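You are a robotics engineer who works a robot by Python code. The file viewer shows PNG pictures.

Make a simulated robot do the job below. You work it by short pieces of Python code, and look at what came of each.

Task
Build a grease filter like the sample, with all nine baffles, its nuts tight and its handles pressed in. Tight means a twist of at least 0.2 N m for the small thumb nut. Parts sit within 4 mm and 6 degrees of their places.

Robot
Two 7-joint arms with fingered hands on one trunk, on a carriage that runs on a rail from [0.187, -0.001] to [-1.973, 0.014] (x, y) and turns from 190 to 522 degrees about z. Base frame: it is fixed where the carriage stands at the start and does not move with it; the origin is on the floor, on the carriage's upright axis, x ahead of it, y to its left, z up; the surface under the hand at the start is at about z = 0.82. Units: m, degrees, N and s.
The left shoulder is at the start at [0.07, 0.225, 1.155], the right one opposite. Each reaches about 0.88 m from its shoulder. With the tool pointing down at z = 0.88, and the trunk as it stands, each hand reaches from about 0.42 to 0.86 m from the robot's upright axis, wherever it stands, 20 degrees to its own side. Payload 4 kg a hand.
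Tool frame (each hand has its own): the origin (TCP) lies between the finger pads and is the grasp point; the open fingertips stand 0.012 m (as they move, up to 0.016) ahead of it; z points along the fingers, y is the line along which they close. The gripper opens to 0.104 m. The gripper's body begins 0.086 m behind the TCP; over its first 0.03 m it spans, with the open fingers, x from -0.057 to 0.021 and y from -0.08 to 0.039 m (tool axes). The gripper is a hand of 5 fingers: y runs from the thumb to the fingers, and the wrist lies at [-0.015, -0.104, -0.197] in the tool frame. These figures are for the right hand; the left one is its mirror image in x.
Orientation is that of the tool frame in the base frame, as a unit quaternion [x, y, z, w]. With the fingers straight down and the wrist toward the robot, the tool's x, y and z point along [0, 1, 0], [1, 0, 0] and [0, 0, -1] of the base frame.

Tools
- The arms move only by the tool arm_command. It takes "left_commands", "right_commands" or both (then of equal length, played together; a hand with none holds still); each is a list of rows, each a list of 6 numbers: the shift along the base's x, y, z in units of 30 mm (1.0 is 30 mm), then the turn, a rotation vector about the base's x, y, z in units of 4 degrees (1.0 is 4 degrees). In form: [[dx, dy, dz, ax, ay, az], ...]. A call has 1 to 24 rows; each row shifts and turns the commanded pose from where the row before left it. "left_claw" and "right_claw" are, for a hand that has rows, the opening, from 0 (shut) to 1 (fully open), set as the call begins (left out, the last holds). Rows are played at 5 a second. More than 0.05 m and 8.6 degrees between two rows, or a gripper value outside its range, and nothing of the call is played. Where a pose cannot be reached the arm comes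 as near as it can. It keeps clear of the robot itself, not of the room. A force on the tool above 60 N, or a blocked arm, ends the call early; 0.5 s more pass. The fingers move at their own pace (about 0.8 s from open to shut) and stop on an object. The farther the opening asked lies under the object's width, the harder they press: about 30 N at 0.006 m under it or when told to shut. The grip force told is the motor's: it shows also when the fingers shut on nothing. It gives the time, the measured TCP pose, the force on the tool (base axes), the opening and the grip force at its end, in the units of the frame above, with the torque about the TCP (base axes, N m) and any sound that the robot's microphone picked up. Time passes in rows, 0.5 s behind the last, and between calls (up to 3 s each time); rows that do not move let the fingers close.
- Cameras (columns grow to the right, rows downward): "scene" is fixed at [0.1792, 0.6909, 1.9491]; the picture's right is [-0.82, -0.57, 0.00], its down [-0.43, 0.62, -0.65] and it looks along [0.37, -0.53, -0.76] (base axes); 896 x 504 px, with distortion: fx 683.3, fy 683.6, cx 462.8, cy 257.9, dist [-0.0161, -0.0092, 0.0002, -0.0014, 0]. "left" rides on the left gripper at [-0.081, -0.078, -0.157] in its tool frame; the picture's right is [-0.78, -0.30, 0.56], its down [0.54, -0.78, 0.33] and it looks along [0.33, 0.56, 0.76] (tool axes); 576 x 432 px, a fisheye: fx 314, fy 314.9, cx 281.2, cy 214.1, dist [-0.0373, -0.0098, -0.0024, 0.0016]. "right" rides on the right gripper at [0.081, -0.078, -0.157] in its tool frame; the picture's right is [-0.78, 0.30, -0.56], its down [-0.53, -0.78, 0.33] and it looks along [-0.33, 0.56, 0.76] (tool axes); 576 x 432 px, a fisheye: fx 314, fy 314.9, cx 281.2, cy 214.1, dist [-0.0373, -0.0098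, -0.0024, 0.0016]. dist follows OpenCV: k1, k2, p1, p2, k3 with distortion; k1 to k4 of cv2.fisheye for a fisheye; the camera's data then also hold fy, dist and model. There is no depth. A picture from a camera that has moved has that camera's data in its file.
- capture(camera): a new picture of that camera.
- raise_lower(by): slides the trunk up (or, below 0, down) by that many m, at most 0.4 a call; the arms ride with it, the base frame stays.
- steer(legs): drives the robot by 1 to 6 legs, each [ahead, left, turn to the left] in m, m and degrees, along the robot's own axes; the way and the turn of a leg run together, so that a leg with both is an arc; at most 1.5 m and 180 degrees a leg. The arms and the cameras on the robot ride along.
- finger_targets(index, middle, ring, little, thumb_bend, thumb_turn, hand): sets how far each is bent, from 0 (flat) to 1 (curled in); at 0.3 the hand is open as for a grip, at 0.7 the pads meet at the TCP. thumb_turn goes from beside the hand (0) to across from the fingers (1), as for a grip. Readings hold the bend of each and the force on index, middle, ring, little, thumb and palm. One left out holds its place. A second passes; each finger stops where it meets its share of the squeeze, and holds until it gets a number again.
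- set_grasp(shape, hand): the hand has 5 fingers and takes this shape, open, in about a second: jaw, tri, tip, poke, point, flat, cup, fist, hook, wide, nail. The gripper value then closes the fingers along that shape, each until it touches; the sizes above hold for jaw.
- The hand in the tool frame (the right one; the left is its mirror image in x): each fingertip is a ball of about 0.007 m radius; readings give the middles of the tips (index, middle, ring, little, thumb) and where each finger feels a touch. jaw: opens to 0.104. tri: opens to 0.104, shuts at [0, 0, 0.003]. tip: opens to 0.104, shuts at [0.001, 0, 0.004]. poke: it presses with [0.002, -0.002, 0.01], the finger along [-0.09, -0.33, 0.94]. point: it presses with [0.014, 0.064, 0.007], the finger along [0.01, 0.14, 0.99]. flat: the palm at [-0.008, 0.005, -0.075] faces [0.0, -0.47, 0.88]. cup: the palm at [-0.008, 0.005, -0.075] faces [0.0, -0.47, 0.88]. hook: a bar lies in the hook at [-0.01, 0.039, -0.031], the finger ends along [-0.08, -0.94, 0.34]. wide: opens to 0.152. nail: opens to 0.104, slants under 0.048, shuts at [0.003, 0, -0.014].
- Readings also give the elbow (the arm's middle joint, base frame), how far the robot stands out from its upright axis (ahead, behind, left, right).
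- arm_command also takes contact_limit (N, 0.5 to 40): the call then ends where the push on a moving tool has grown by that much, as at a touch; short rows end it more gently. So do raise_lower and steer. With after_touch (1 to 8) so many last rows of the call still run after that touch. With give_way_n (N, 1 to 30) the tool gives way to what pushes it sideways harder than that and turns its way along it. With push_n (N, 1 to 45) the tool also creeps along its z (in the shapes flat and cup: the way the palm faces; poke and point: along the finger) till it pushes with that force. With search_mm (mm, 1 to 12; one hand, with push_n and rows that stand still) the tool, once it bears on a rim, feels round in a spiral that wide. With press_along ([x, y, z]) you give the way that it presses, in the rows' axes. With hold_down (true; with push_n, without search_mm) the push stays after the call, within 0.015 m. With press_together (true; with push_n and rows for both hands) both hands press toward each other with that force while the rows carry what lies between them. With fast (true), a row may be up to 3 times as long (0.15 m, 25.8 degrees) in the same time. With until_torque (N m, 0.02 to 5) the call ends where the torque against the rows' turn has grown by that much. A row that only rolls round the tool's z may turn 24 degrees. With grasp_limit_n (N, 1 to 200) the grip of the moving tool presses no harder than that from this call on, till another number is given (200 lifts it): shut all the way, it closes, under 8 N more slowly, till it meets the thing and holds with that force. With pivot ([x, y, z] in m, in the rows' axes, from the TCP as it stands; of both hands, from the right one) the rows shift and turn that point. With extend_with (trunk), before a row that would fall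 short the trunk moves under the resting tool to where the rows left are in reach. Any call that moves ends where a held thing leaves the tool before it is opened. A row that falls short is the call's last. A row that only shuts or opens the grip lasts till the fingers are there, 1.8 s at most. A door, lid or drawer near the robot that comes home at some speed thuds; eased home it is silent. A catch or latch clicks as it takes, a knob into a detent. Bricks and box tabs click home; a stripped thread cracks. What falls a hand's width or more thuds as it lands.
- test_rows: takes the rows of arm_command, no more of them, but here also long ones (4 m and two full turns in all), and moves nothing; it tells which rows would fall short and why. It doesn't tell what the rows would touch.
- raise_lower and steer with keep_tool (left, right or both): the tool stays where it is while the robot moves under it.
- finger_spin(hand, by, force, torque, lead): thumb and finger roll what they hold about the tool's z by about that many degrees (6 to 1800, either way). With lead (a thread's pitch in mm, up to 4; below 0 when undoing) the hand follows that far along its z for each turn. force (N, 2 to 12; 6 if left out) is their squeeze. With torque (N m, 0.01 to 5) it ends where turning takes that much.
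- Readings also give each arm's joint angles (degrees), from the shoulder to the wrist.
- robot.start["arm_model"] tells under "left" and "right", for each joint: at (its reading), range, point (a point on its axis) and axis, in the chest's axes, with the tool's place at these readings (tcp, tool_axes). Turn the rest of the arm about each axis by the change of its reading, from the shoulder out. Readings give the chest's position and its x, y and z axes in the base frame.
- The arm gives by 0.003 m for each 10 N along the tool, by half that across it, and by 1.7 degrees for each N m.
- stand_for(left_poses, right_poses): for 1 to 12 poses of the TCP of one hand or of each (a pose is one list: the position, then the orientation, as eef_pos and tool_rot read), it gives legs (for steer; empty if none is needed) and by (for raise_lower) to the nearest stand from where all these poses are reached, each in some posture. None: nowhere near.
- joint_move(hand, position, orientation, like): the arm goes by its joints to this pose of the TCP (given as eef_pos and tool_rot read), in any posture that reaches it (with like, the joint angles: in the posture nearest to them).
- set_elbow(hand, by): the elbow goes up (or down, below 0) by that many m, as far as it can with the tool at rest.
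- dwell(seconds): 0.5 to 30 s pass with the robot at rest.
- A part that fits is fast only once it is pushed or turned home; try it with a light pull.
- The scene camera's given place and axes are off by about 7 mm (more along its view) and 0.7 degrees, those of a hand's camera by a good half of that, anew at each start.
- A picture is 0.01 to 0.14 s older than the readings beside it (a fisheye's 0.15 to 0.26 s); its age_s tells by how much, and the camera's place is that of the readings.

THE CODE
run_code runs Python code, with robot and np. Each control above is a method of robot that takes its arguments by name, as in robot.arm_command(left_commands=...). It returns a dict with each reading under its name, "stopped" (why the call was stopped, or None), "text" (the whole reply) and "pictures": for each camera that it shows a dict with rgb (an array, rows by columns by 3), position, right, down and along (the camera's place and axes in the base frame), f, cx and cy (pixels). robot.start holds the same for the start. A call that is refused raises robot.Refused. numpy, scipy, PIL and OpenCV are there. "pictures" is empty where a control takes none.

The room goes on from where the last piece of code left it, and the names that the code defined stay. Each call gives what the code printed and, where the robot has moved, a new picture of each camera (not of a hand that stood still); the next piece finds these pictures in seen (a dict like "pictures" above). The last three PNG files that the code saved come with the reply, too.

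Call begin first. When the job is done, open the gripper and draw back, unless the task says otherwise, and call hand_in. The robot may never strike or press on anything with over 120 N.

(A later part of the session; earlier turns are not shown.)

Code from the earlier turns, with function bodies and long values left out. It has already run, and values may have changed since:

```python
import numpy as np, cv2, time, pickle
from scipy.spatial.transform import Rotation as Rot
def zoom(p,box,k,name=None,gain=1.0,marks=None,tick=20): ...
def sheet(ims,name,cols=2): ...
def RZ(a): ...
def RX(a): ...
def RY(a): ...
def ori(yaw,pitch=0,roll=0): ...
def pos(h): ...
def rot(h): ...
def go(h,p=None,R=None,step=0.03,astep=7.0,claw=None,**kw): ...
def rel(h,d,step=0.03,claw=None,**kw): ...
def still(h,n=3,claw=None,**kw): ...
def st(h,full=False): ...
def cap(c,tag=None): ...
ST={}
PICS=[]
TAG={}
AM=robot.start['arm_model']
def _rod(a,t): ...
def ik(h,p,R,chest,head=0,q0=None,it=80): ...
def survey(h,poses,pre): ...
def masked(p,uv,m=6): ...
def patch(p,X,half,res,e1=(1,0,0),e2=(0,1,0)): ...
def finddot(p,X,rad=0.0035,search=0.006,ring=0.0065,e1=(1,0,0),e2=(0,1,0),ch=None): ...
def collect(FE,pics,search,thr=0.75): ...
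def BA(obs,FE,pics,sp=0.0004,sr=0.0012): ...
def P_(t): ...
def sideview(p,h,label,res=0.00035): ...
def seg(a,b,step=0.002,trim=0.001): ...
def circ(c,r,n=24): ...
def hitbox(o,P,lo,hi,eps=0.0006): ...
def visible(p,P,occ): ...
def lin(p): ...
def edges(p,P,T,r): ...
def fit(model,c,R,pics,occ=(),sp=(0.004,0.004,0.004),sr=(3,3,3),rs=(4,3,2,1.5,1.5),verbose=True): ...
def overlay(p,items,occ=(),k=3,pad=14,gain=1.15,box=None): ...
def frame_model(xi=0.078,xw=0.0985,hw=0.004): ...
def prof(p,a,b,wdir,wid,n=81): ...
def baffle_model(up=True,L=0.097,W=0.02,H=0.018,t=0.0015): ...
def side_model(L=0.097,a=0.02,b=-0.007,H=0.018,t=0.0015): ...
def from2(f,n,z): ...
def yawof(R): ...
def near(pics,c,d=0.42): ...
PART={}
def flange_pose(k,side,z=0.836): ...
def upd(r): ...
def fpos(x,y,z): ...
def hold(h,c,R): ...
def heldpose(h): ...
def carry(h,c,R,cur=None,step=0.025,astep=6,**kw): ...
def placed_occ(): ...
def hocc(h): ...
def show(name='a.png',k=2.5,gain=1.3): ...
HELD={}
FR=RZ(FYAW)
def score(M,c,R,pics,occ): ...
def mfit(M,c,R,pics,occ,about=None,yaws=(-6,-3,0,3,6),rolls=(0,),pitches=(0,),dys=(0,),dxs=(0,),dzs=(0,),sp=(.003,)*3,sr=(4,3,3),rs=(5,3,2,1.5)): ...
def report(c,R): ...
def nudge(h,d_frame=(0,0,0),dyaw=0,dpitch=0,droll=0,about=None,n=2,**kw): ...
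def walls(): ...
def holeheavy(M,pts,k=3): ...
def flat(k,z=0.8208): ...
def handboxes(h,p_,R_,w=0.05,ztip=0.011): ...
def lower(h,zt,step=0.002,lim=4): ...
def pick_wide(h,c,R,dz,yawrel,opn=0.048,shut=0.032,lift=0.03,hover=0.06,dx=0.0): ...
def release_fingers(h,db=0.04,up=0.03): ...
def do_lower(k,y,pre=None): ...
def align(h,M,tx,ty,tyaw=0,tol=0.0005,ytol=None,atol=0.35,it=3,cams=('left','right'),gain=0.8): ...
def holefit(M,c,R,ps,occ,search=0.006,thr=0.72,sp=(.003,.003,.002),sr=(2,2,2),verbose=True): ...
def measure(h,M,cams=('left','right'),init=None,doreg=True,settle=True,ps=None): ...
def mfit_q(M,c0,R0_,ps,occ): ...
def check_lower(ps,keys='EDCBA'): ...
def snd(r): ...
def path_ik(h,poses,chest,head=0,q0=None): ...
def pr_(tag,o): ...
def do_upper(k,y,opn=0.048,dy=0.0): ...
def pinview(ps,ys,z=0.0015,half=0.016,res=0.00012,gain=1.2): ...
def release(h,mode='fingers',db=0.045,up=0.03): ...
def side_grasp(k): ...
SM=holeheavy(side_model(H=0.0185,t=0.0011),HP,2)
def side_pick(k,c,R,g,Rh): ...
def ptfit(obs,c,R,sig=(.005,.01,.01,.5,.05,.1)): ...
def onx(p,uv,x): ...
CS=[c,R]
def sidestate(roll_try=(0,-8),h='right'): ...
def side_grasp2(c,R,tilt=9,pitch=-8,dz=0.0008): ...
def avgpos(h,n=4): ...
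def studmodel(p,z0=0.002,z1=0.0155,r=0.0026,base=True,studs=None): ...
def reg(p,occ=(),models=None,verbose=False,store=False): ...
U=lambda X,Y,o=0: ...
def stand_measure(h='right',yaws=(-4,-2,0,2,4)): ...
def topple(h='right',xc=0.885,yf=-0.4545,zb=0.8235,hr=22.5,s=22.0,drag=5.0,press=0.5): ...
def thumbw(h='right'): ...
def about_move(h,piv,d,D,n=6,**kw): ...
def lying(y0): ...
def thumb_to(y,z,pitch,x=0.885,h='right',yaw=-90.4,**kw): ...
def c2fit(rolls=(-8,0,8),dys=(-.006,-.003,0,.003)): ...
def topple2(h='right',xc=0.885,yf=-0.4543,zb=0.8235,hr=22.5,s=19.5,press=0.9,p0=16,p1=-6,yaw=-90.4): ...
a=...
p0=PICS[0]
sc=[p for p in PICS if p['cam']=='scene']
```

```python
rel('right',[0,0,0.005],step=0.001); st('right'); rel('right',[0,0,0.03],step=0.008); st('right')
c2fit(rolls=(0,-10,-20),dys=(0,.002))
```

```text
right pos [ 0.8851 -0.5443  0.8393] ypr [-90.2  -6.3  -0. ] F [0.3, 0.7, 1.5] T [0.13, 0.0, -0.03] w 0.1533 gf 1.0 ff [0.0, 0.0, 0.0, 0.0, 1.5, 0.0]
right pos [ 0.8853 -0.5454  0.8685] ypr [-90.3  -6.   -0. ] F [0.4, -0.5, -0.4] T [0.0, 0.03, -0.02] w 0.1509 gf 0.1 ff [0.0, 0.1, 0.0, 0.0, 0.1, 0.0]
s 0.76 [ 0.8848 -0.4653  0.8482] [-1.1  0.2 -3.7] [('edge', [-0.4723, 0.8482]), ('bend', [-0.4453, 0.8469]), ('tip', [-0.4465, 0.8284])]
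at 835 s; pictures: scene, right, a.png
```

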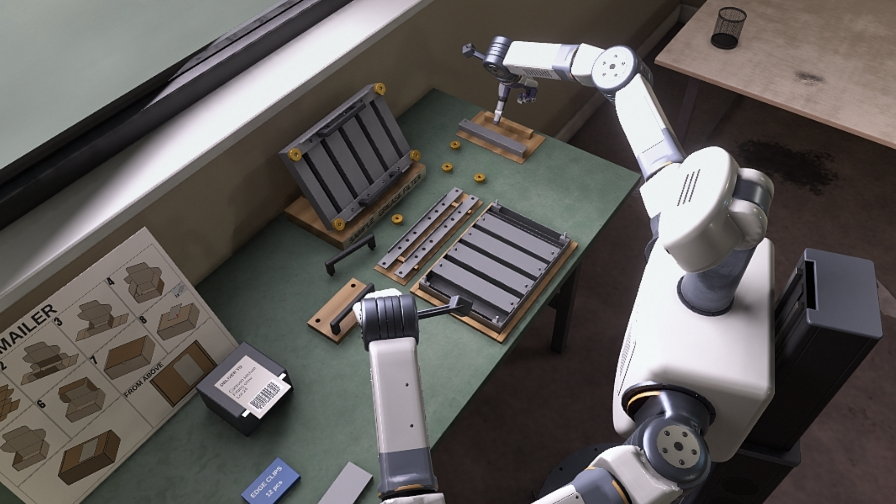

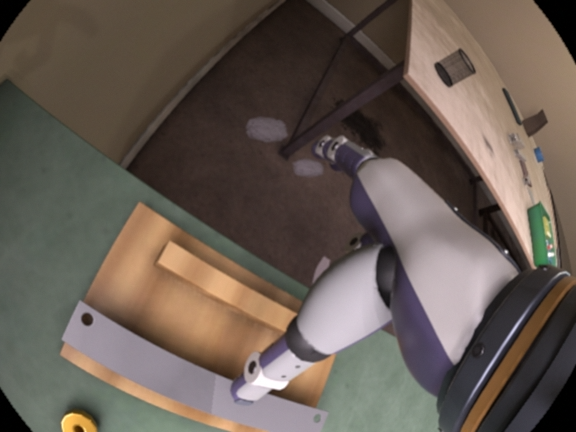

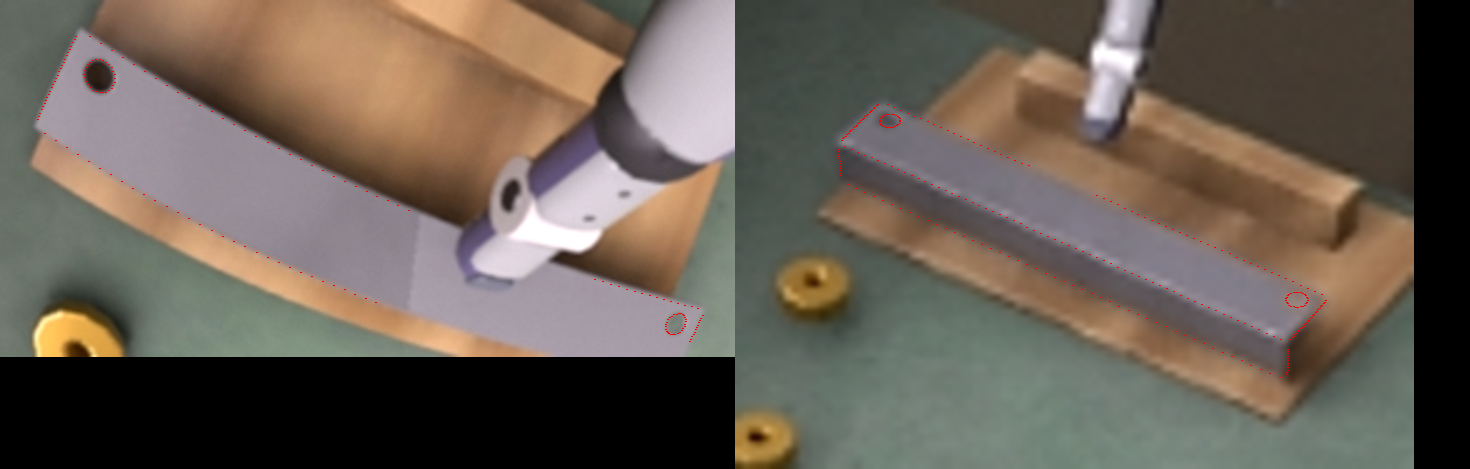

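```python
rel('right',[0,0.02,0.07],step=0.02)
upd(robot.set_grasp(shape='tri',hand='right'))
c2c,c2R=CS[0].copy(),RZ(yawof(CS[1])); c2c[2]=0.8472
def side_grasp3(c,R,tilt=5,pitch=-14,dz=-0.0005,yaw=90,h='right'):
    Rh=R@RY(-tilt)@ori(yaw,pitch)
    g=c+R@np.array([0,-0.0135,dz])-Rh@np.array([0,-0.0195,0.003]); return g,Rh
for tilt in (0,5,9):
    g,Rh=side_grasp3(c2c,c2R,tilt)
    poses=[(np.array([0.84,-0.45,0.95]),ori(y)) for y in (-90,-60,-30,0,30,60,90)]+[(g+[0,0,0.04],Rh),(g,Rh)]
    o=path_ik('right',poses,ST['chest position'],18,np.array(ST['right_joint angles']))
    print('tilt',tilt)
    for i in (3,6,7,8): pr_(str(i),o[i])
print(AM['right']['range'])
```

```text
tilt 0
   3 [ 24. 101. -25.  89.  90. -53.  16.] err 0.000 m 46 [ 0.42 -0.52  1.15]
   6 [  96.   67.  -84.   31.  118. -107. -100.] err 0.000 m 8 [ 0.56 -0.44  1.11]
   7 [  90.   53.  -79.   12.  101. -100. -109.] err 0.000 m 10 [ 0.61 -0.37  1.09]
   8 [  84.   51.  -71.    9.   96.  -98. -112.] err 0.000 m 7 [ 0.62 -0.36  1.07]
tilt 5
   3 [ 24. 101. -25.  89.  90. -53.  16.] err 0.000 m 46 [ 0.42 -0.52  1.15]
   6 [  96.   67.  -84.   31.  118. -107. -100.] err 0.000 m 8 [ 0.56 -0.44  1.11]
   7 [  87.   64.  -80.   33.  106.  -93. -101.] err 0.000 m 22 [ 0.57 -0.42  1.09]
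   8 [  80.   63.  -74.   33.  105.  -90. -103.] err 0.000 m 25 [ 0.57 -0.42  1.07]
tilt 9
   3 [ 24. 101. -25.  89.  90. -53.  16.] err 0.000 m 46 [ 0.42 -0.52  1.15]
   6 [  96.   67.  -84.   31.  118. -107. -100.] err 0.000 m 8 [ 0.56 -0.44  1.11]
   7 [ 85.  68. -77.  42. 107. -88. -99.] err 0.000 m 27 [ 0.55 -0.44  1.08]
   8 [  76.   68.  -70.   41.  105.  -85. -101.] err 0.000 m 30 [ 0.55 -0.44  1.06]
[[-66.0, 170.0], [-23.0, 147.0], [-147.0, 147.0], [2.0, 144.0], [-164.0, 164.0], [-115.0, 115.0], [-172.0, 172.0]]
at 839 s; pictures: scene, right
```

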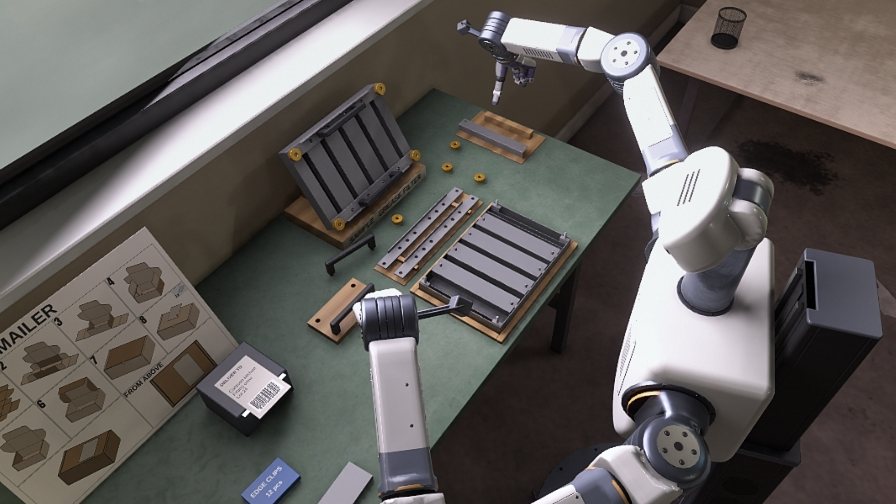

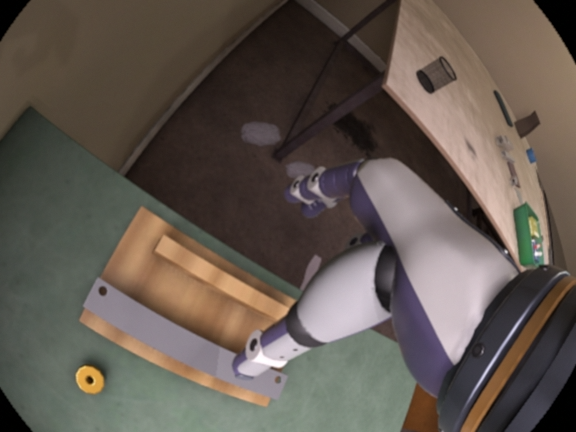

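```python
go('right',[0.83,-0.45,0.95],ori(-60),claw=0.035/0.104)
go('right',[0.82,-0.44,0.95],ori(0)); go('right',[0.83,-0.45,0.95],ori(75,-5))
g,Rh=side_grasp3(c2c,c2R,5)
go('right',g+[0,0,0.04],Rh,step=0.015,astep=5); still('right',2); st('right',True)
c2fit(rolls=(0,),dys=(0,))
print(np.round((np.array(ST['right_fingertips'])@Rh.T+g-CS[0])*1e3,1))
```

```text
right pos [ 0.8829 -0.4586  0.883 ] ypr [ 87.4 -13.8  -5.4] F [0.6, -0.4, 0.5] T [0.0, 0.03, 0.01] w 0.0347 gf 0.0 ff [0.1, 0.0, 0.0, 0.1, 0.0, 0.0]
   j [70.3, 59.5, -34.5, 34.3, 76.4, -101.8, -100.7] elbow [0.5789, -0.4114, 1.0487] chest [0.1833, -0.0009, 1.0921] 
   tips [[0.0089, 0.0245, 0.004], [-0.0098, 0.0235, 0.0035], [-0.0252, -0.0076, -0.0555], [-0.0353, -0.0078, -0.0618], [0.0001, -0.0251, 0.0023]] [0.57, 0.57, 0.95, 0.96, 0.57, 1.0]
s 0.79 [ 0.8862 -0.4657  0.8475] [-1.4  0.3 -3.4] [('edge', [-0.4727, 0.8474]), ('bend', [-0.4457, 0.8463]), ('tip', [-0.4468, 0.8279])]
[[ -8.7  29.5 -13.2]
 [  9.8  28.3 -10.8]
 [ 19.2  12.2  55.1]
 [ 28.7  13.4  62.1]
 [ -2.1 -18.3   1.2]]
at 850 s; pictures: scene, right, a.png
```

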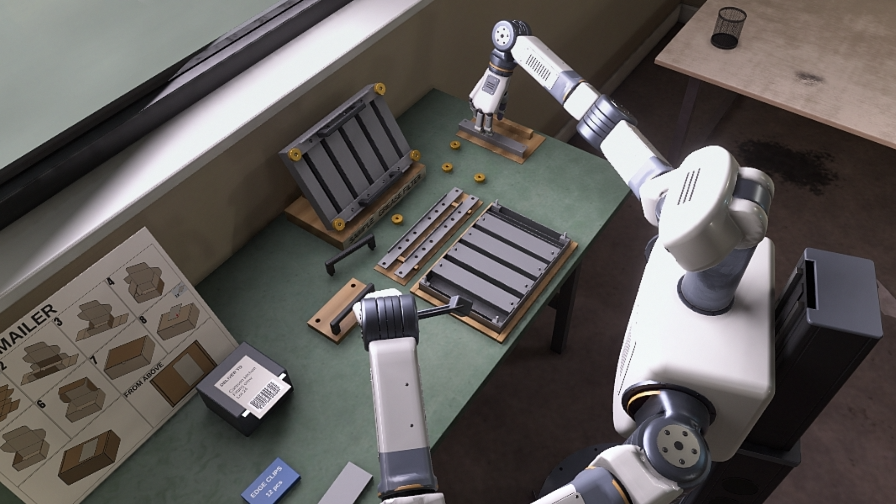

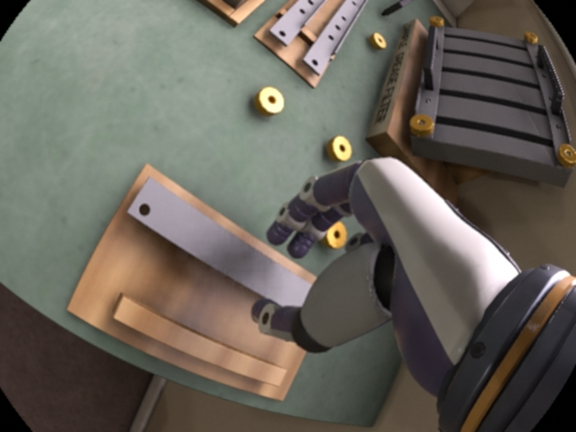

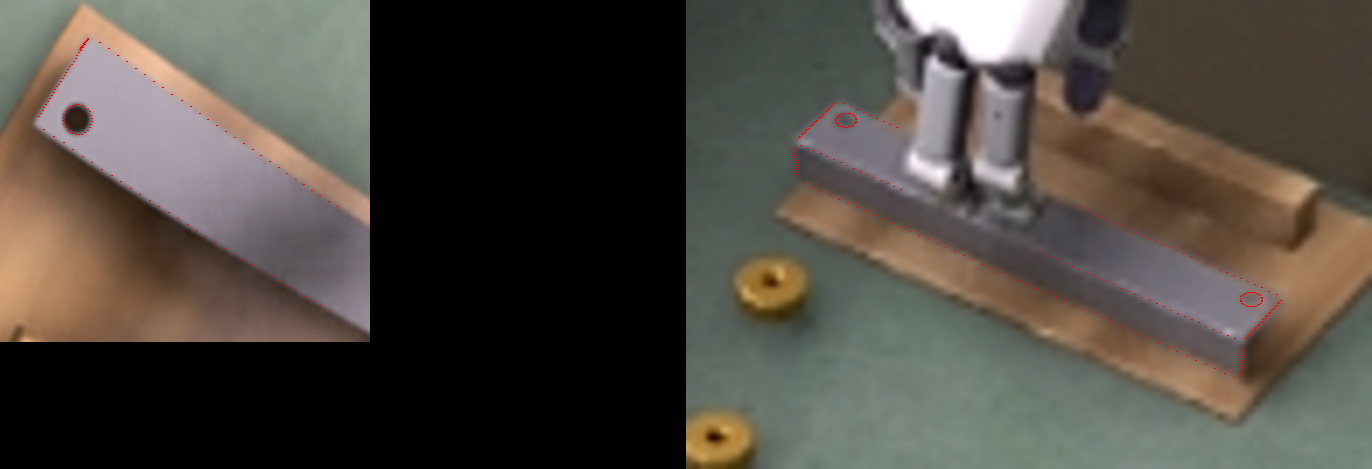

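```python
c2c=np.array([0.8853,-0.4655,0.8472]); c2R=RZ(-1.2)
g,Rh=side_grasp3(c2c,c2R,5); g=g+[0,0.001,0]
go('right',g+[0,0,0.02],Rh,step=0.008)
r=go('right',g,Rh,step=0.003,contact_limit=3); st('right'); print(np.round((pos('right')-g)*1e3,1),ST.get('right_touch'))
def gstate(h='right',fitit=True):
    c,R=heldpose(h); p=None
    if fitit:
        p=cap(h); c,R=heldpose(h); occ=[hocc(h)]
        c,R,obs=holefit(SM,c,R,[p],occ,verbose=False,sr=(6,3,3))
        c,R=fit(SM,c,R,[p],occ=occ,sp=(.002,.002,.002),sr=(6,3,3),rs=(3,2,1.5),verbose=False); hold(h,c,R); s=score(SM,c,R,[p],occ)
    else: s=0
    T=ST.get(h+'_touch') or [None]*5; tips=ST[h+'_fingertips']
    loc=lambda t:None if not t else np.round((R.T@(rot(h)@np.array(t)+pos(h)-c))*1e3,1).tolist()
    print('t %.0f s%.2f'%(ST['time'] if 'time' in ST else -1,s),'inhand',np.round(HELD[h][0]*1e3,1),'ypr',np.round(Rot.from_matrix(R).as_euler('ZYX',degrees=True),1),'ff',[ST[h+'_finger forces'][i] for i in(0,1,4)],'tips',[loc(tips[i])[1:] for i in(0,1,4)],'touch',[T[i] and np.round(np.array(T[i][1:])*1e3,1).tolist() for i in(0,1,4)])
    return p
if not r['stopped']:
    hold('right',c2c,c2R); gstate()
    r=still('right',6,claw=0.0195/0.104,grasp_limit_n=4); st('right',True); gstate()
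print([k for k in ST])
```

```text
right pos [ 0.8864 -0.4575  0.846 ] ypr [ 87.4 -14.   -4.9] F [-0.2, -0.4, 0.0] T [0.05, 0.02, 0.0] w 0.0347 gf 0.0 ff [0.1, 0.1, 0.0, 0.1, 0.0, 0.0]
[0.8 0.9 1.1] None
t 855 s0.92 inhand [ -0.5 -10.    1.7] ypr [-1.7 -1.   1.1] ff [0.1, 0.1, 0.0] tips [[32.7, -11.9], [32.0, -9.9], [-14.7, 3.3]] touch [None, None, None]
right pos [ 0.8864 -0.4574  0.8462] ypr [ 87.4 -14.   -4.9] F [-1.1, 0.1, 0.7] T [-0.03, -0.02, 0.02] w 0.025 gf 3.1 ff [1.9, 1.7, 0.0, 0.0, 3.4, 0.1]
   j [66.4, 58.2, -33.8, 32.9, 76.7, -98.4, -102.2] elbow [0.5775, -0.4063, 1.033] chest [0.1833, -0.0008, 1.0921] 
   tips [[0.0087, 0.0194, 0.0041], [-0.0103, 0.0192, 0.0045], [-0.025, -0.0062, -0.0626], [-0.0361, -0.0065, -0.0672], [0.0004, -0.0212, 0.0031]] [0.61, 0.61, 0.99, 1.0, 0.6, 1.0]
t 857 s0.94 inhand [-0.4 -8.4  1.5] ypr [-2.7 -1.7 -2.9] ff [1.9, 1.7, 3.4] tips [[26.6, -8.4], [26.8, -7.7], [-12.8, 0.8]] touch [[13.0, 5.3], [12.8, 4.7], [-15.3, 1.9]]
['stopped', 'text', 'time', 'left_eef_pos', 'left_tool_rot', 'left_wrist_force', 'left_wrist_torque', 'left_gripper_width', 'left_finger_force', 'left_shape', 'left_bend', 'left_finger forces', 'left_fingertips', 'left_joint angles', 'left_elbow', 'right_eef_pos', 'right_tool_rot', 'right_wrist_force', 'right_wrist_torque', 'right_gripper_width', 'right_finger_force', 'right_shape', 'right_bend', 'right_finger forces', 'right_fingertips', 'right_joint angles', 'right_elbow', 'trunk travel left (down, up)', 'robot x, y, heading', 'stands out', 'chest position', 'chest axes', 'arm_model', 'taken', "left joints allow a turn about the tool's z of", "right joints allow a turn about the tool's z of", 'stopped in row 6 (left hand)', 'stopped in row 4 (left hand)', 'stopped in row 11 (left hand)', 'stopped in row 7 (left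 hand)', 'stopped in row 19 (left hand)', 'stopped in row 20 (left hand)', 'stopped in row 17 (left hand)', 'stopped in row 13 (left hand)', 'stopped in row 5 (right hand)', 'stopped in row 11 (right hand)', 'left_mean force', 'right_mean force', 'right_touch']
at 857 s; pictures: scene, right
```

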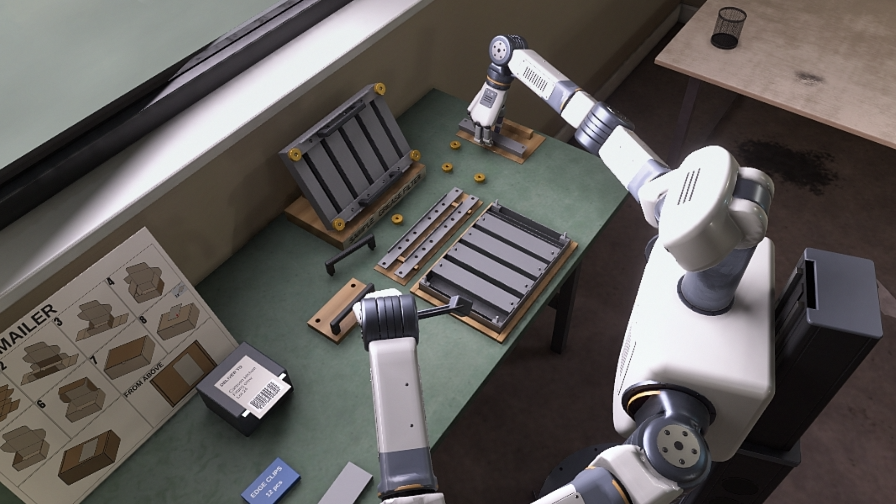

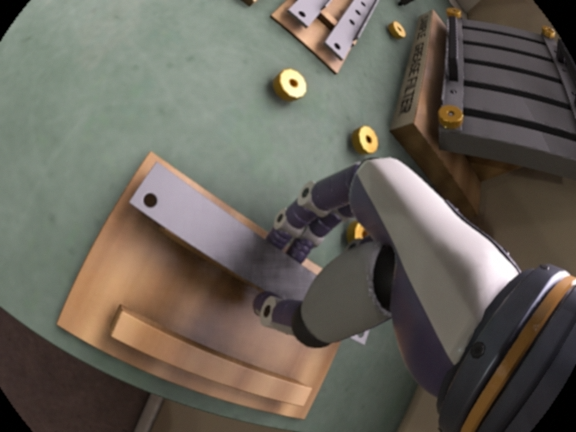

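```python
r=rel('right',[0,0,0.0045],step=0.0015); st('right'); gstate()
for i in range(8):
    r=upd(robot.dwell(seconds=5)); gstate()
    if r['stopped'] or ST['right_finger forces'][4]<1: print(r['text'][:300]); break
```

```text
right pos [ 0.8862 -0.4568  0.8511] ypr [ 87.4 -14.   -4.9] F [0.6, 0.5, 0.0] T [-0.01, -0.01, 0.01] w 0.026 gf 3.8 ff [1.3, 2.3, 0.1, 0.0, 3.4, 0.1]
t 860 s0.92 inhand [-0.6 -8.1  1.3] ypr [-1.7 -1.8 -3.3] ff [1.3, 2.3, 3.4] tips [[26.5, -8.4], [26.3, -7.7], [-13.5, 0.7]] touch [[13.3, 4.5], [14.5, 4.8], [-15.0, 2.6]]
t 866 s0.92 inhand [ 0.1 -8.   1.6] ypr [-1.8 -3.6 -4.4] ff [1.2, 2.0, 3.1] tips [[26.6, -7.3], [26.4, -7.2], [-12.9, 0.0]] touch [[13.6, 5.1], [14.0, 5.5], [-15.6, 1.9]]
t 871 s0.93 inhand [ 0.4 -7.7  1.5] ypr [-2.4 -4.  -4.2] ff [1.6, 2.2, 3.7] tips [[26.1, -7.3], [26.2, -7.3], [-11.9, 0.5]] touch [[14.0, 5.2], [14.6, 4.6], [-14.2, 1.3]]
t 876 s0.91 inhand [ 0.  -7.9  1.6] ypr [-1.6 -4.  -4.4] ff [1.5, 2.4, 3.8] tips [[26.4, -7.2], [26.2, -7.3], [-11.7, 0.5]] touch [[14.3, 4.6], [13.8, 4.5], [-13.9, 1.7]]
t 881 s0.90 inhand [ 0.2 -7.5  1.4] ypr [-2.  -3.3 -5. ] ff [1.8, 2.1, 3.8] tips [[26.1, -7.1], [26.0, -7.0], [-12.0, 0.8]] touch [[14.2, 4.2], [14.0, 5.3], [-14.1, 1.8]]
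t 886 s0.94 inhand [ 0.3 -8.   1.8] ypr [-2.5 -3.8 -5.1] ff [1.3, 2.2, 3.5] tips [[26.5, -6.7], [26.6, -6.7], [-12.7, 0.4]] touch [[12.9, 4.5], [13.6, 5.5], [-14.8, 1.8]]
t 892 s0.91 inhand [ 0.3 -8.   1.8] ypr [-2.5 -4.  -5.2] ff [1.3, 2.2, 3.5] tips [[26.6, -6.6], [26.6, -6.6], [-12.7, 0.5]] touch [[13.0, 4.4], [13.5, 5.0], [-15.4, 1.4]]
t 897 s0.92 inhand [ 0.3 -8.   1.8] ypr [-2.5 -4.1 -5.1] ff [1.3, 2.2, 3.5] tips [[26.5, -6.7], [26.6, -6.8], [-12.7, 0.5]] touch [[13.5, 5.0], [12.1, 4.9], [-14.8, 2.3]]
t 902 s0.92 inhand [ 0.3 -8.   1.8] ypr [-2.5 -4.1 -5.3] ff [1.4, 2.3, 3.6] tips [[26.6, -6.5], [26.7, -6.6], [-12.7, 0.5]] touch [[13.1, 5.3], [13.1, 5.2], [-15.4, 2.5]]
at 902 s; pictures: scene, right
```

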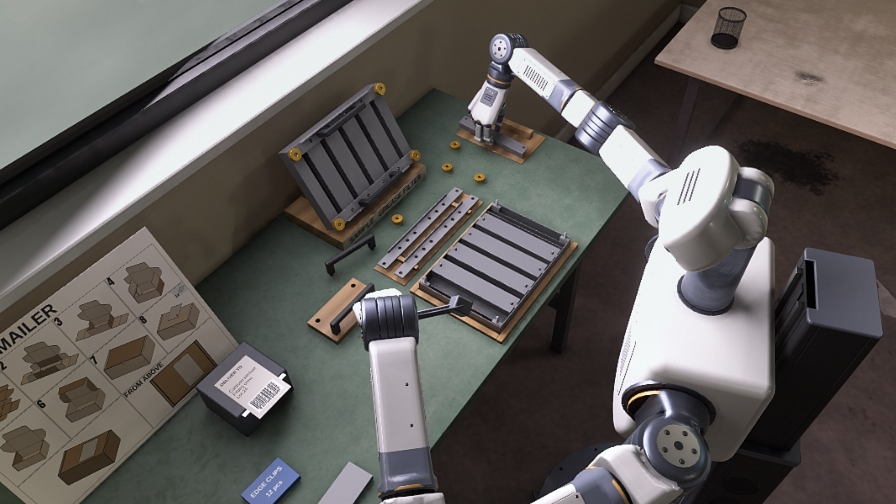

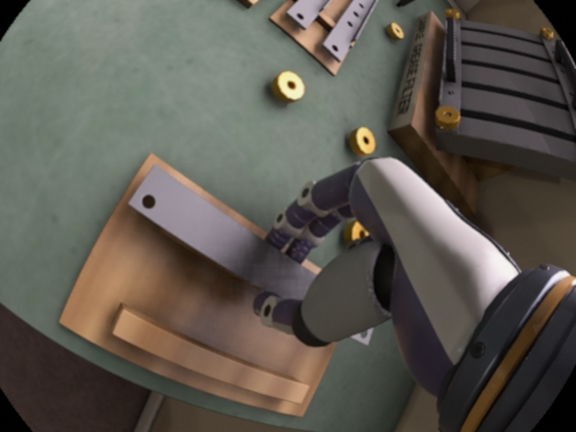

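```python
r=nudge('right',(0,0,0.003),dpitch=3.5,droll=2,n=4); st('right'); gstate()
for i in range(5):
    r=upd(robot.dwell(seconds=3)); gstate()
    if r['stopped'] or ST['right_finger forces'][4]<1: print(r['text'][:300]); break
print(heldpose('right')[0])
c2fit(rolls=(0,),dys=(0,)) if False else None
q=cap('scene'); c,R=heldpose('right'); p=cap('right')
a,b=fit(SM,c,R,[p,q],occ=[hocc('right')],rs=(3,2,1.5))
sheet([overlay(p,[(SM,a,b)],occ=[hocc('right')],k=4),overlay(q,[(SM,a,b)],occ=[hocc('right')],k=8)],'a.png',2)
```

```text
right pos [ 0.8862 -0.4567  0.8534] ypr [ 88.2 -12.1  -1.8] F [0.2, 0.8, -1.0] T [0.01, 0.02, 0.02] w 0.0238 gf 4.5 ff [1.2, 2.3, 0.0, 0.0, 3.6, 0.0]
t 906 s0.88 inhand [ 1.6 -6.9  1.2] ypr [-2.6 -1.1 -3.9] ff [1.2, 2.3, 3.6] tips [[25.5, -6.7], [25.6, -6.8], [-13.8, -0.1]] touch [[12.8, 4.9], [12.7, 5.4], [-15.7, 1.7]]
t 909 s0.87 inhand [ 1.6 -6.8  1. ] ypr [-2.7 -1.1 -4. ] ff [1.2, 2.3, 3.5] tips [[25.4, -6.9], [25.5, -7.0], [-13.9, -0.3]] touch [[12.9, 4.4], [13.5, 5.7], [-14.7, 2.1]]
t 912 s0.88 inhand [ 1.6 -6.9  0.9] ypr [-2.6 -1.  -3.7] ff [1.2, 2.3, 3.5] tips [[25.5, -7.1], [25.5, -7.2], [-13.8, -0.3]] touch [[12.8, 4.6], [13.3, 5.1], [-15.2, 2.5]]
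t 915 s0.88 inhand [ 1.6 -7.   0.8] ypr [-2.6 -0.9 -3.6] ff [1.3, 2.2, 3.4] tips [[25.5, -7.3], [25.6, -7.4], [-13.8, -0.4]] touch [[12.9, 4.7], [12.9, 4.9], [-14.9, 1.8]]
t 918 s0.88 inhand [ 1.6 -7.   0.7] ypr [-2.6 -0.9 -3.2] ff [1.3, 2.3, 3.5] tips [[25.4, -7.6], [25.5, -7.6], [-13.8, -0.4]] touch [[12.8, 5.5], [13.4, 5.1], [-15.0, 2.4]]
t 922 s0.90 inhand [ 1.6 -7.   0.7] ypr [-2.6 -1.1 -3.1] ff [1.2, 2.4, 3.5] tips [[25.4, -7.6], [25.5, -7.7], [-13.8, -0.4]] touch [[12.5, 5.1], [14.0, 5.4], [-15.0, 2.7]]
[ 0.88449984 -0.4637498   0.85416852]
  fit c [ 0.8846 -0.4639  0.8554] ypr [-2.17  0.4  -4.96] n 414 inl 0.82 sd [0.11 0.32 0.55] [1.46 0.37 0.23]
at 922 s; pictures: scene, right, a.png
```

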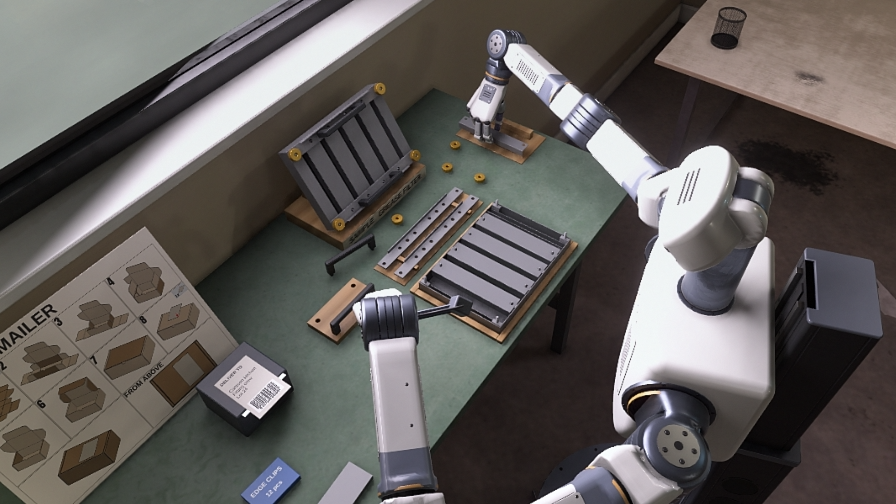

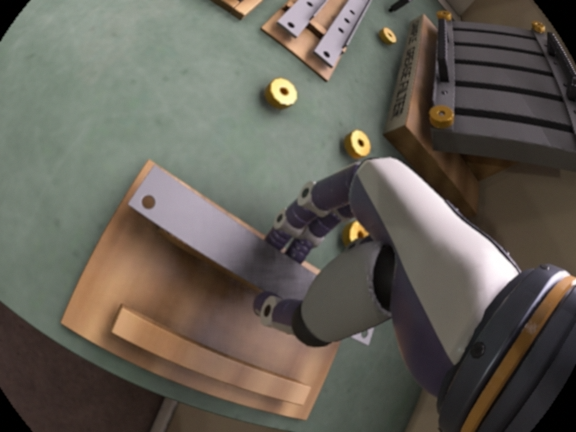

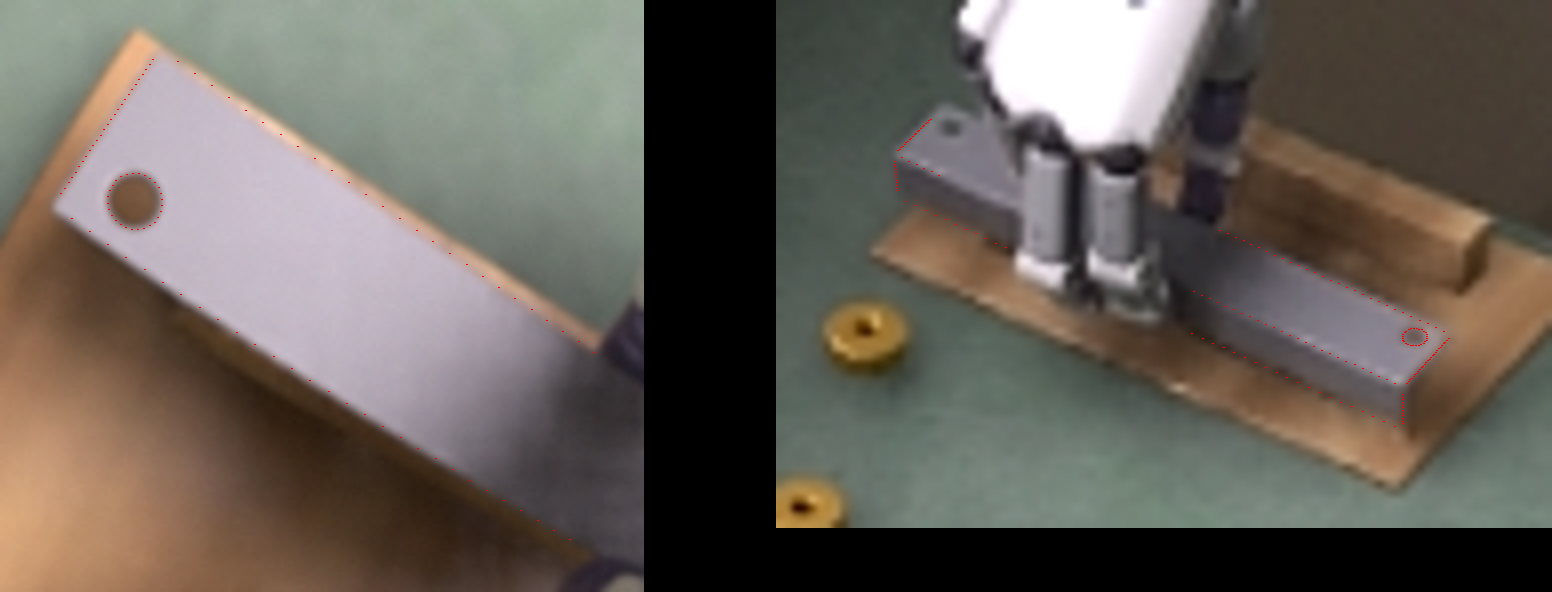

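```python
hold('right',a,b)
def handfor(h,c,R):
    Rh=R@HELD[h][1].T; return c-Rh@HELD[h][0],Rh
tgt=handfor('right',fpos(0,0.135,0.02),FR@RZ(180)); print(np.round(tgt[0],3))
q0=np.array(ST['right_joint angles'])
for cx,hd,cz in ((0.184,18,1.09),(0.184,18,1.155),(0.184,18,1.25),(0.1,18,1.09),(0.1,18,1.155),(0.05,18,1.155),(0.1,35,1.155),(0.184,40,1.2)):
    poses=[handfor('right',np.array([0.80,-0.42,0.90]),RZ(0))]+[handfor('right',np.array([0.72,-0.38,0.90]),RZ(y)) for y in (-30,-60,-90,-120,-150,-180)]+[handfor('right',np.array([0.66,y,0.90]),RZ(180)) for y in(-0.25,-0.1)]+[tgt]
    o=path_ik('right',poses,(cx,0,cz),hd,q0); print(cx,hd,cz,[int(x[2]) if x[1]<0.002 else -1 for x in o]); pr_('t',o[-1])
```

```text
[0.654 0.011 0.869]
0.184 18 1.09 [20, 42, 34, 27, 25, 24, 0, 1, -1, -1]
   t [ 127.   10. -139.  105.  124.  -78.  172.] err 0.003 m 0 [ 0.6  -0.15  1.28]
0.184 18 1.155 [26, 43, 34, 28, 25, 27, 9, 6, -1, -1]
   t [ 121.    6. -144.  104.  121.  -70.  172.] err 0.011 m 0 [ 0.61 -0.12  1.32]
0.184 18 1.25 [32, 40, 39, 33, 30, 32, 20, 11, -1, -1]
   t [  70.   26.  -94.   98.   73. -110.  172.] err 0.044 m 0 [ 0.64 -0.22  1.14]
0.1 18 1.09 [16, 42, 51, 44, 33, 17, 8, 6, 11, 6]
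   t [ 113.   19. -125.   89.  109.  -94.  166.] err 0.000 m 6 [ 0.56 -0.19  1.21]
0.1 18 1.155 [19, 51, 51, 44, 41, 23, 14, 10, 8, 3]
   t [ 102.   20. -122.   87.  101.  -94.  169.] err 0.000 m 3 [ 0.57 -0.19  1.21]
0.05 18 1.155 [-1, 35, 50, 49, 37, 24, 17, 12, 15, 12]
   t [  98.   19. -118.   75.   96.  -97.  160.] err 0.000 m 12 [ 0.52 -0.18  1.19]
0.1 35 1.155 [24, 34, 29, 28, 30, 35, 32, 21, 6, -1]
   t [-58. 147.  29. 104. 111. -76. 172.] err 0.003 m 0 [ 0.6  -0.14  1.29]
0.184 40 1.2 [33, 14, 13, 15, 17, 21, 26, 8, -1, -1]
   t [  81.   58. -102.  121.   85. -104.  172.] err 0.099 m 0 [ 0.71 -0.22  1.16]
at 922 s; pictures: none, as the robot has not moved
```

```python
for cz in (1.09,1.155):
  for cx in (0.1,0.05,0,-0.05,-0.1):
    row=[]
    for hd in (0,18,35,50,65):
        poses=[handfor('right',np.array([0.66,-0.38,0.90]),RZ(y)) for y in (-30,-60,-90,-120,-150,-180)]+[handfor('right',np.array([0.66,y,0.90]),RZ(180)) for y in(-0.25,-0.1)]+[tgt]
        o=path_ik('right',poses,(cx,0,cz),hd,q0); ms=[int(x[2]) if x[1]<0.002 else -1 for x in o]
        row.append('%d/%d j7=%d'%(min(ms),ms[-1],o[-1][0][6]))
    print(cz,cx,row)
print(ST['robot x, y, heading'],ST['stands out'],ST['trunk travel left (down, up)'])
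```

```text
1.09 0.1 ['14/16 j7=154', '2/6 j7=165', '1/1 j7=170', '-1/2 j7=169', '-1/5 j7=166']
1.09 0.05 ['12/12 j7=143', '-1/-1 j7=159', '2/2 j7=162', '4/8 j7=163', '-1/12 j7=159']
1.09 0 ['2/2 j7=124', '11/13 j7=148', '2/2 j7=154', '12/15 j7=156', '0/17 j7=153']
1.09 -0.05 ['-1/-1 j7=123', '11/11 j7=136', '4/11 j7=148', '15/15 j7=148', '5/22 j7=146']
1.09 -0.1 ['-1/-1 j7=111', '-1/-1 j7=110', '9/11 j7=137', '14/14 j7=139', '13/26 j7=139']
1.155 0.1 ['15/15 j7=156', '3/3 j7=168', '-1/-1 j7=172', '-1/-1 j7=172', '-1/-1 j7=172']
1.155 0.05 ['13/13 j7=144', '-1/-1 j7=161', '3/3 j7=168', '5/5 j7=166', '-1/9 j7=162']
1.155 0 ['-1/-1 j7=121', '15/15 j7=149', '7/12 j7=159', '13/13 j7=158', '-1/15 j7=156']
1.155 -0.05 ['-1/-1 j7=116', '14/14 j7=136', '11/14 j7=150', '5/11 j7=153', '3/21 j7=150']
1.155 -0.1 ['-1/-1 j7=113', '-1/-1 j7=114', '14/15 j7=138', '8/13 j7=144', '11/11 j7=143']
[0.1829, -0.0028, 18.0] [0.595, 2.294, 0.874, 0.774] [-0.587, 0.353]
at 922 s; pictures: none, as the robot has not moved
```

```python
def okgrip(h='right'):
    f=ST[h+'_finger forces']; return f[4]>1.5 and f[0]+f[1]>1.5
def scarry(h,c,R,**kw):
    r=carry(h,c,R,**kw); 
    if r['stopped'] or not okgrip(h): st(h); raise RuntimeError('stopped: %s'%r['stopped'])
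    return r
scarry('right',np.array([0.884,-0.464,0.875]),RZ(-1)@RX(-3),step=0.006,astep=2); gstate()
scarry('right',np.array([0.70,-0.42,0.875]),RZ(-1)@RX(-3),step=0.015,astep=3); gstate()
scarry('right',np.array([0.68,-0.40,0.865]),RZ(-90)@RX(-3),step=0.015,astep=4); gstate(); st('right',True)
```

```text
t 925 s0.54 inhand [-0.1 -8.6 -0.4] ypr [-0.4  2.2 -7.5] ff [1.2, 2.3, 3.5] tips [[27.9, -6.4], [27.4, -5.5], [-12.2, -3.1]] touch [[12.6, 5.1], [13.4, 4.9], [-14.6, 1.9]]
t 929 s0.94 inhand [ 1.1 -9.  -0.1] ypr [-1.4 -2.7 -2.2] ff [1.1, 1.8, 3.0] tips [[28.1, -6.1], [27.9, -6.1], [-11.8, -2.6]] touch [[12.4, 4.8], [12.4, 5.0], [-15.4, 2.2]]
  STOP: stopped in row 23 (right hand): the held thing left the tool; the commanded pose is now the measured one
right pos [ 0.6888 -0.4031  0.866 ] ypr [ 1.1 -6.1 -1.3] F [0.8, 1.1, -0.4] T [0.01, 0.0, 0.01] w 0.0178 gf 3.8 ff [0.0, 0.1, 0.0, 0.0, 0.0, 0.0]
Traceback (most recent call last):
  File "code113", line 9, in <module>
    scarry('right',np.array([0.68,-0.40,0.865]),RZ(-90)@RX(-3),step=0.015,astep=4); gstate(); st('right',True)
    ~~~~~~^^^^^^^^^^^^^^^^^^^^^^^^^^^^^^^^^^^^^^^^^^^^^^^^^^^^^^^^^^^^^^^^^^^^^^^^
  File "code113", line 5, in scarry
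    if r['stopped'] or not okgrip(h): st(h); raise RuntimeError('stopped: %s'%r['stopped'])
                                             ^^^^^^^^^^^^^^^^^^^^^^^^^^^^^^^^^^^^^^^^^^^^^^
RuntimeError: stopped: stopped in row 23 (right hand): the held thing left the tool; the commanded pose is now the measured one
at 934 s; pictures: scene, right
```

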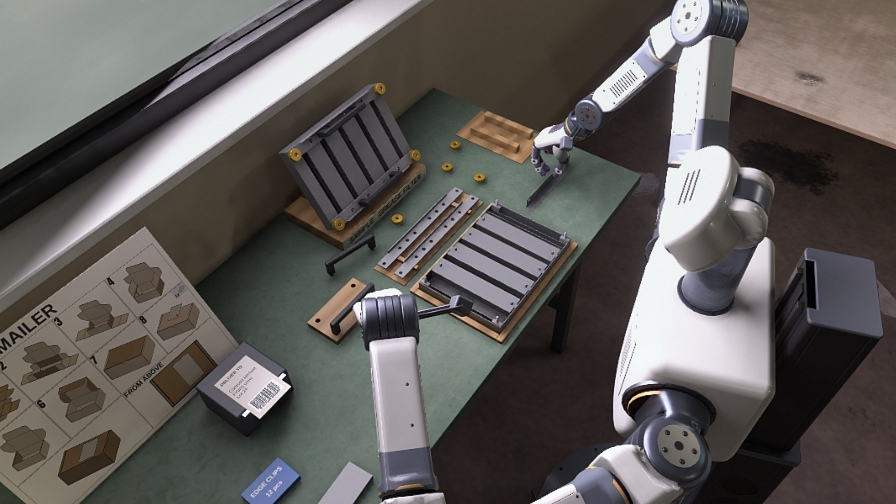

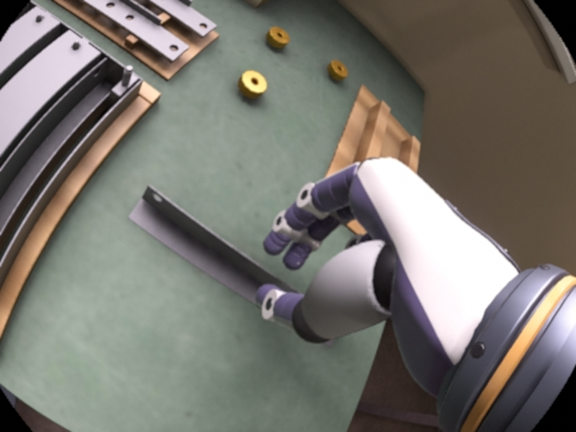

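```python
rp=[p for p in PICS[-26:] if p['cam']=='right']; print(len(rp))
sel=[rp[i] for i in (-19,-18,-17,-10,-9,-3,-2,-1)]
ims=[zoom(p,(115,150,335,330),2.2,gain=1.1) for p in sel]
sheet(ims,'a.png',4)
ims=[zoom(p,(235,205,330,325),5,gain=1.5,tick=10) for p in sel]
sheet(ims,'b.png',4)
for p in sel: print(p['id'],np.round(p['tp'],3),np.round(p['tips'][[0,1,4]]*1e3,1).tolist())
```

```text
22
244 [ 0.886 -0.457  0.846] [[8.7, 19.4, 4.1], [-10.3, 19.2, 4.5], [0.4, -21.2, 3.1]]
245 [ 0.886 -0.457  0.851] [[8.7, 19.4, 4.1], [-10.3, 19.2, 4.5], [-0.7, -21.5, 3.1]]
246 [ 0.886 -0.457  0.851] [[8.7, 19.4, 4.1], [-10.3, 19.2, 4.5], [-0.1, -20.7, 3.7]]
253 [ 0.886 -0.457  0.851] [[8.7, 19.4, 4.1], [-10.3, 19.2, 4.5], [-0.5, -20.6, 3.3]]
254 [ 0.886 -0.457  0.853] [[8.7, 19.4, 4.1], [-10.3, 19.2, 4.5], [-0.5, -20.6, 3.3]]
261 [ 0.886 -0.457  0.853] [[8.7, 19.4, 4.1], [-10.3, 19.2, 4.5], [-0.5, -20.6, 3.3]]
262 [ 0.885 -0.456  0.876] [[8.7, 19.4, 4.1], [-10.3, 19.2, 4.5], [-0.5, -20.6, 3.3]]
263 [ 0.702 -0.411  0.871] [[8.7, 19.4, 4.1], [-10.3, 19.2, 4.5], [-0.5, -20.6, 3.3]]
at 934 s; pictures: a.png, b.png
```

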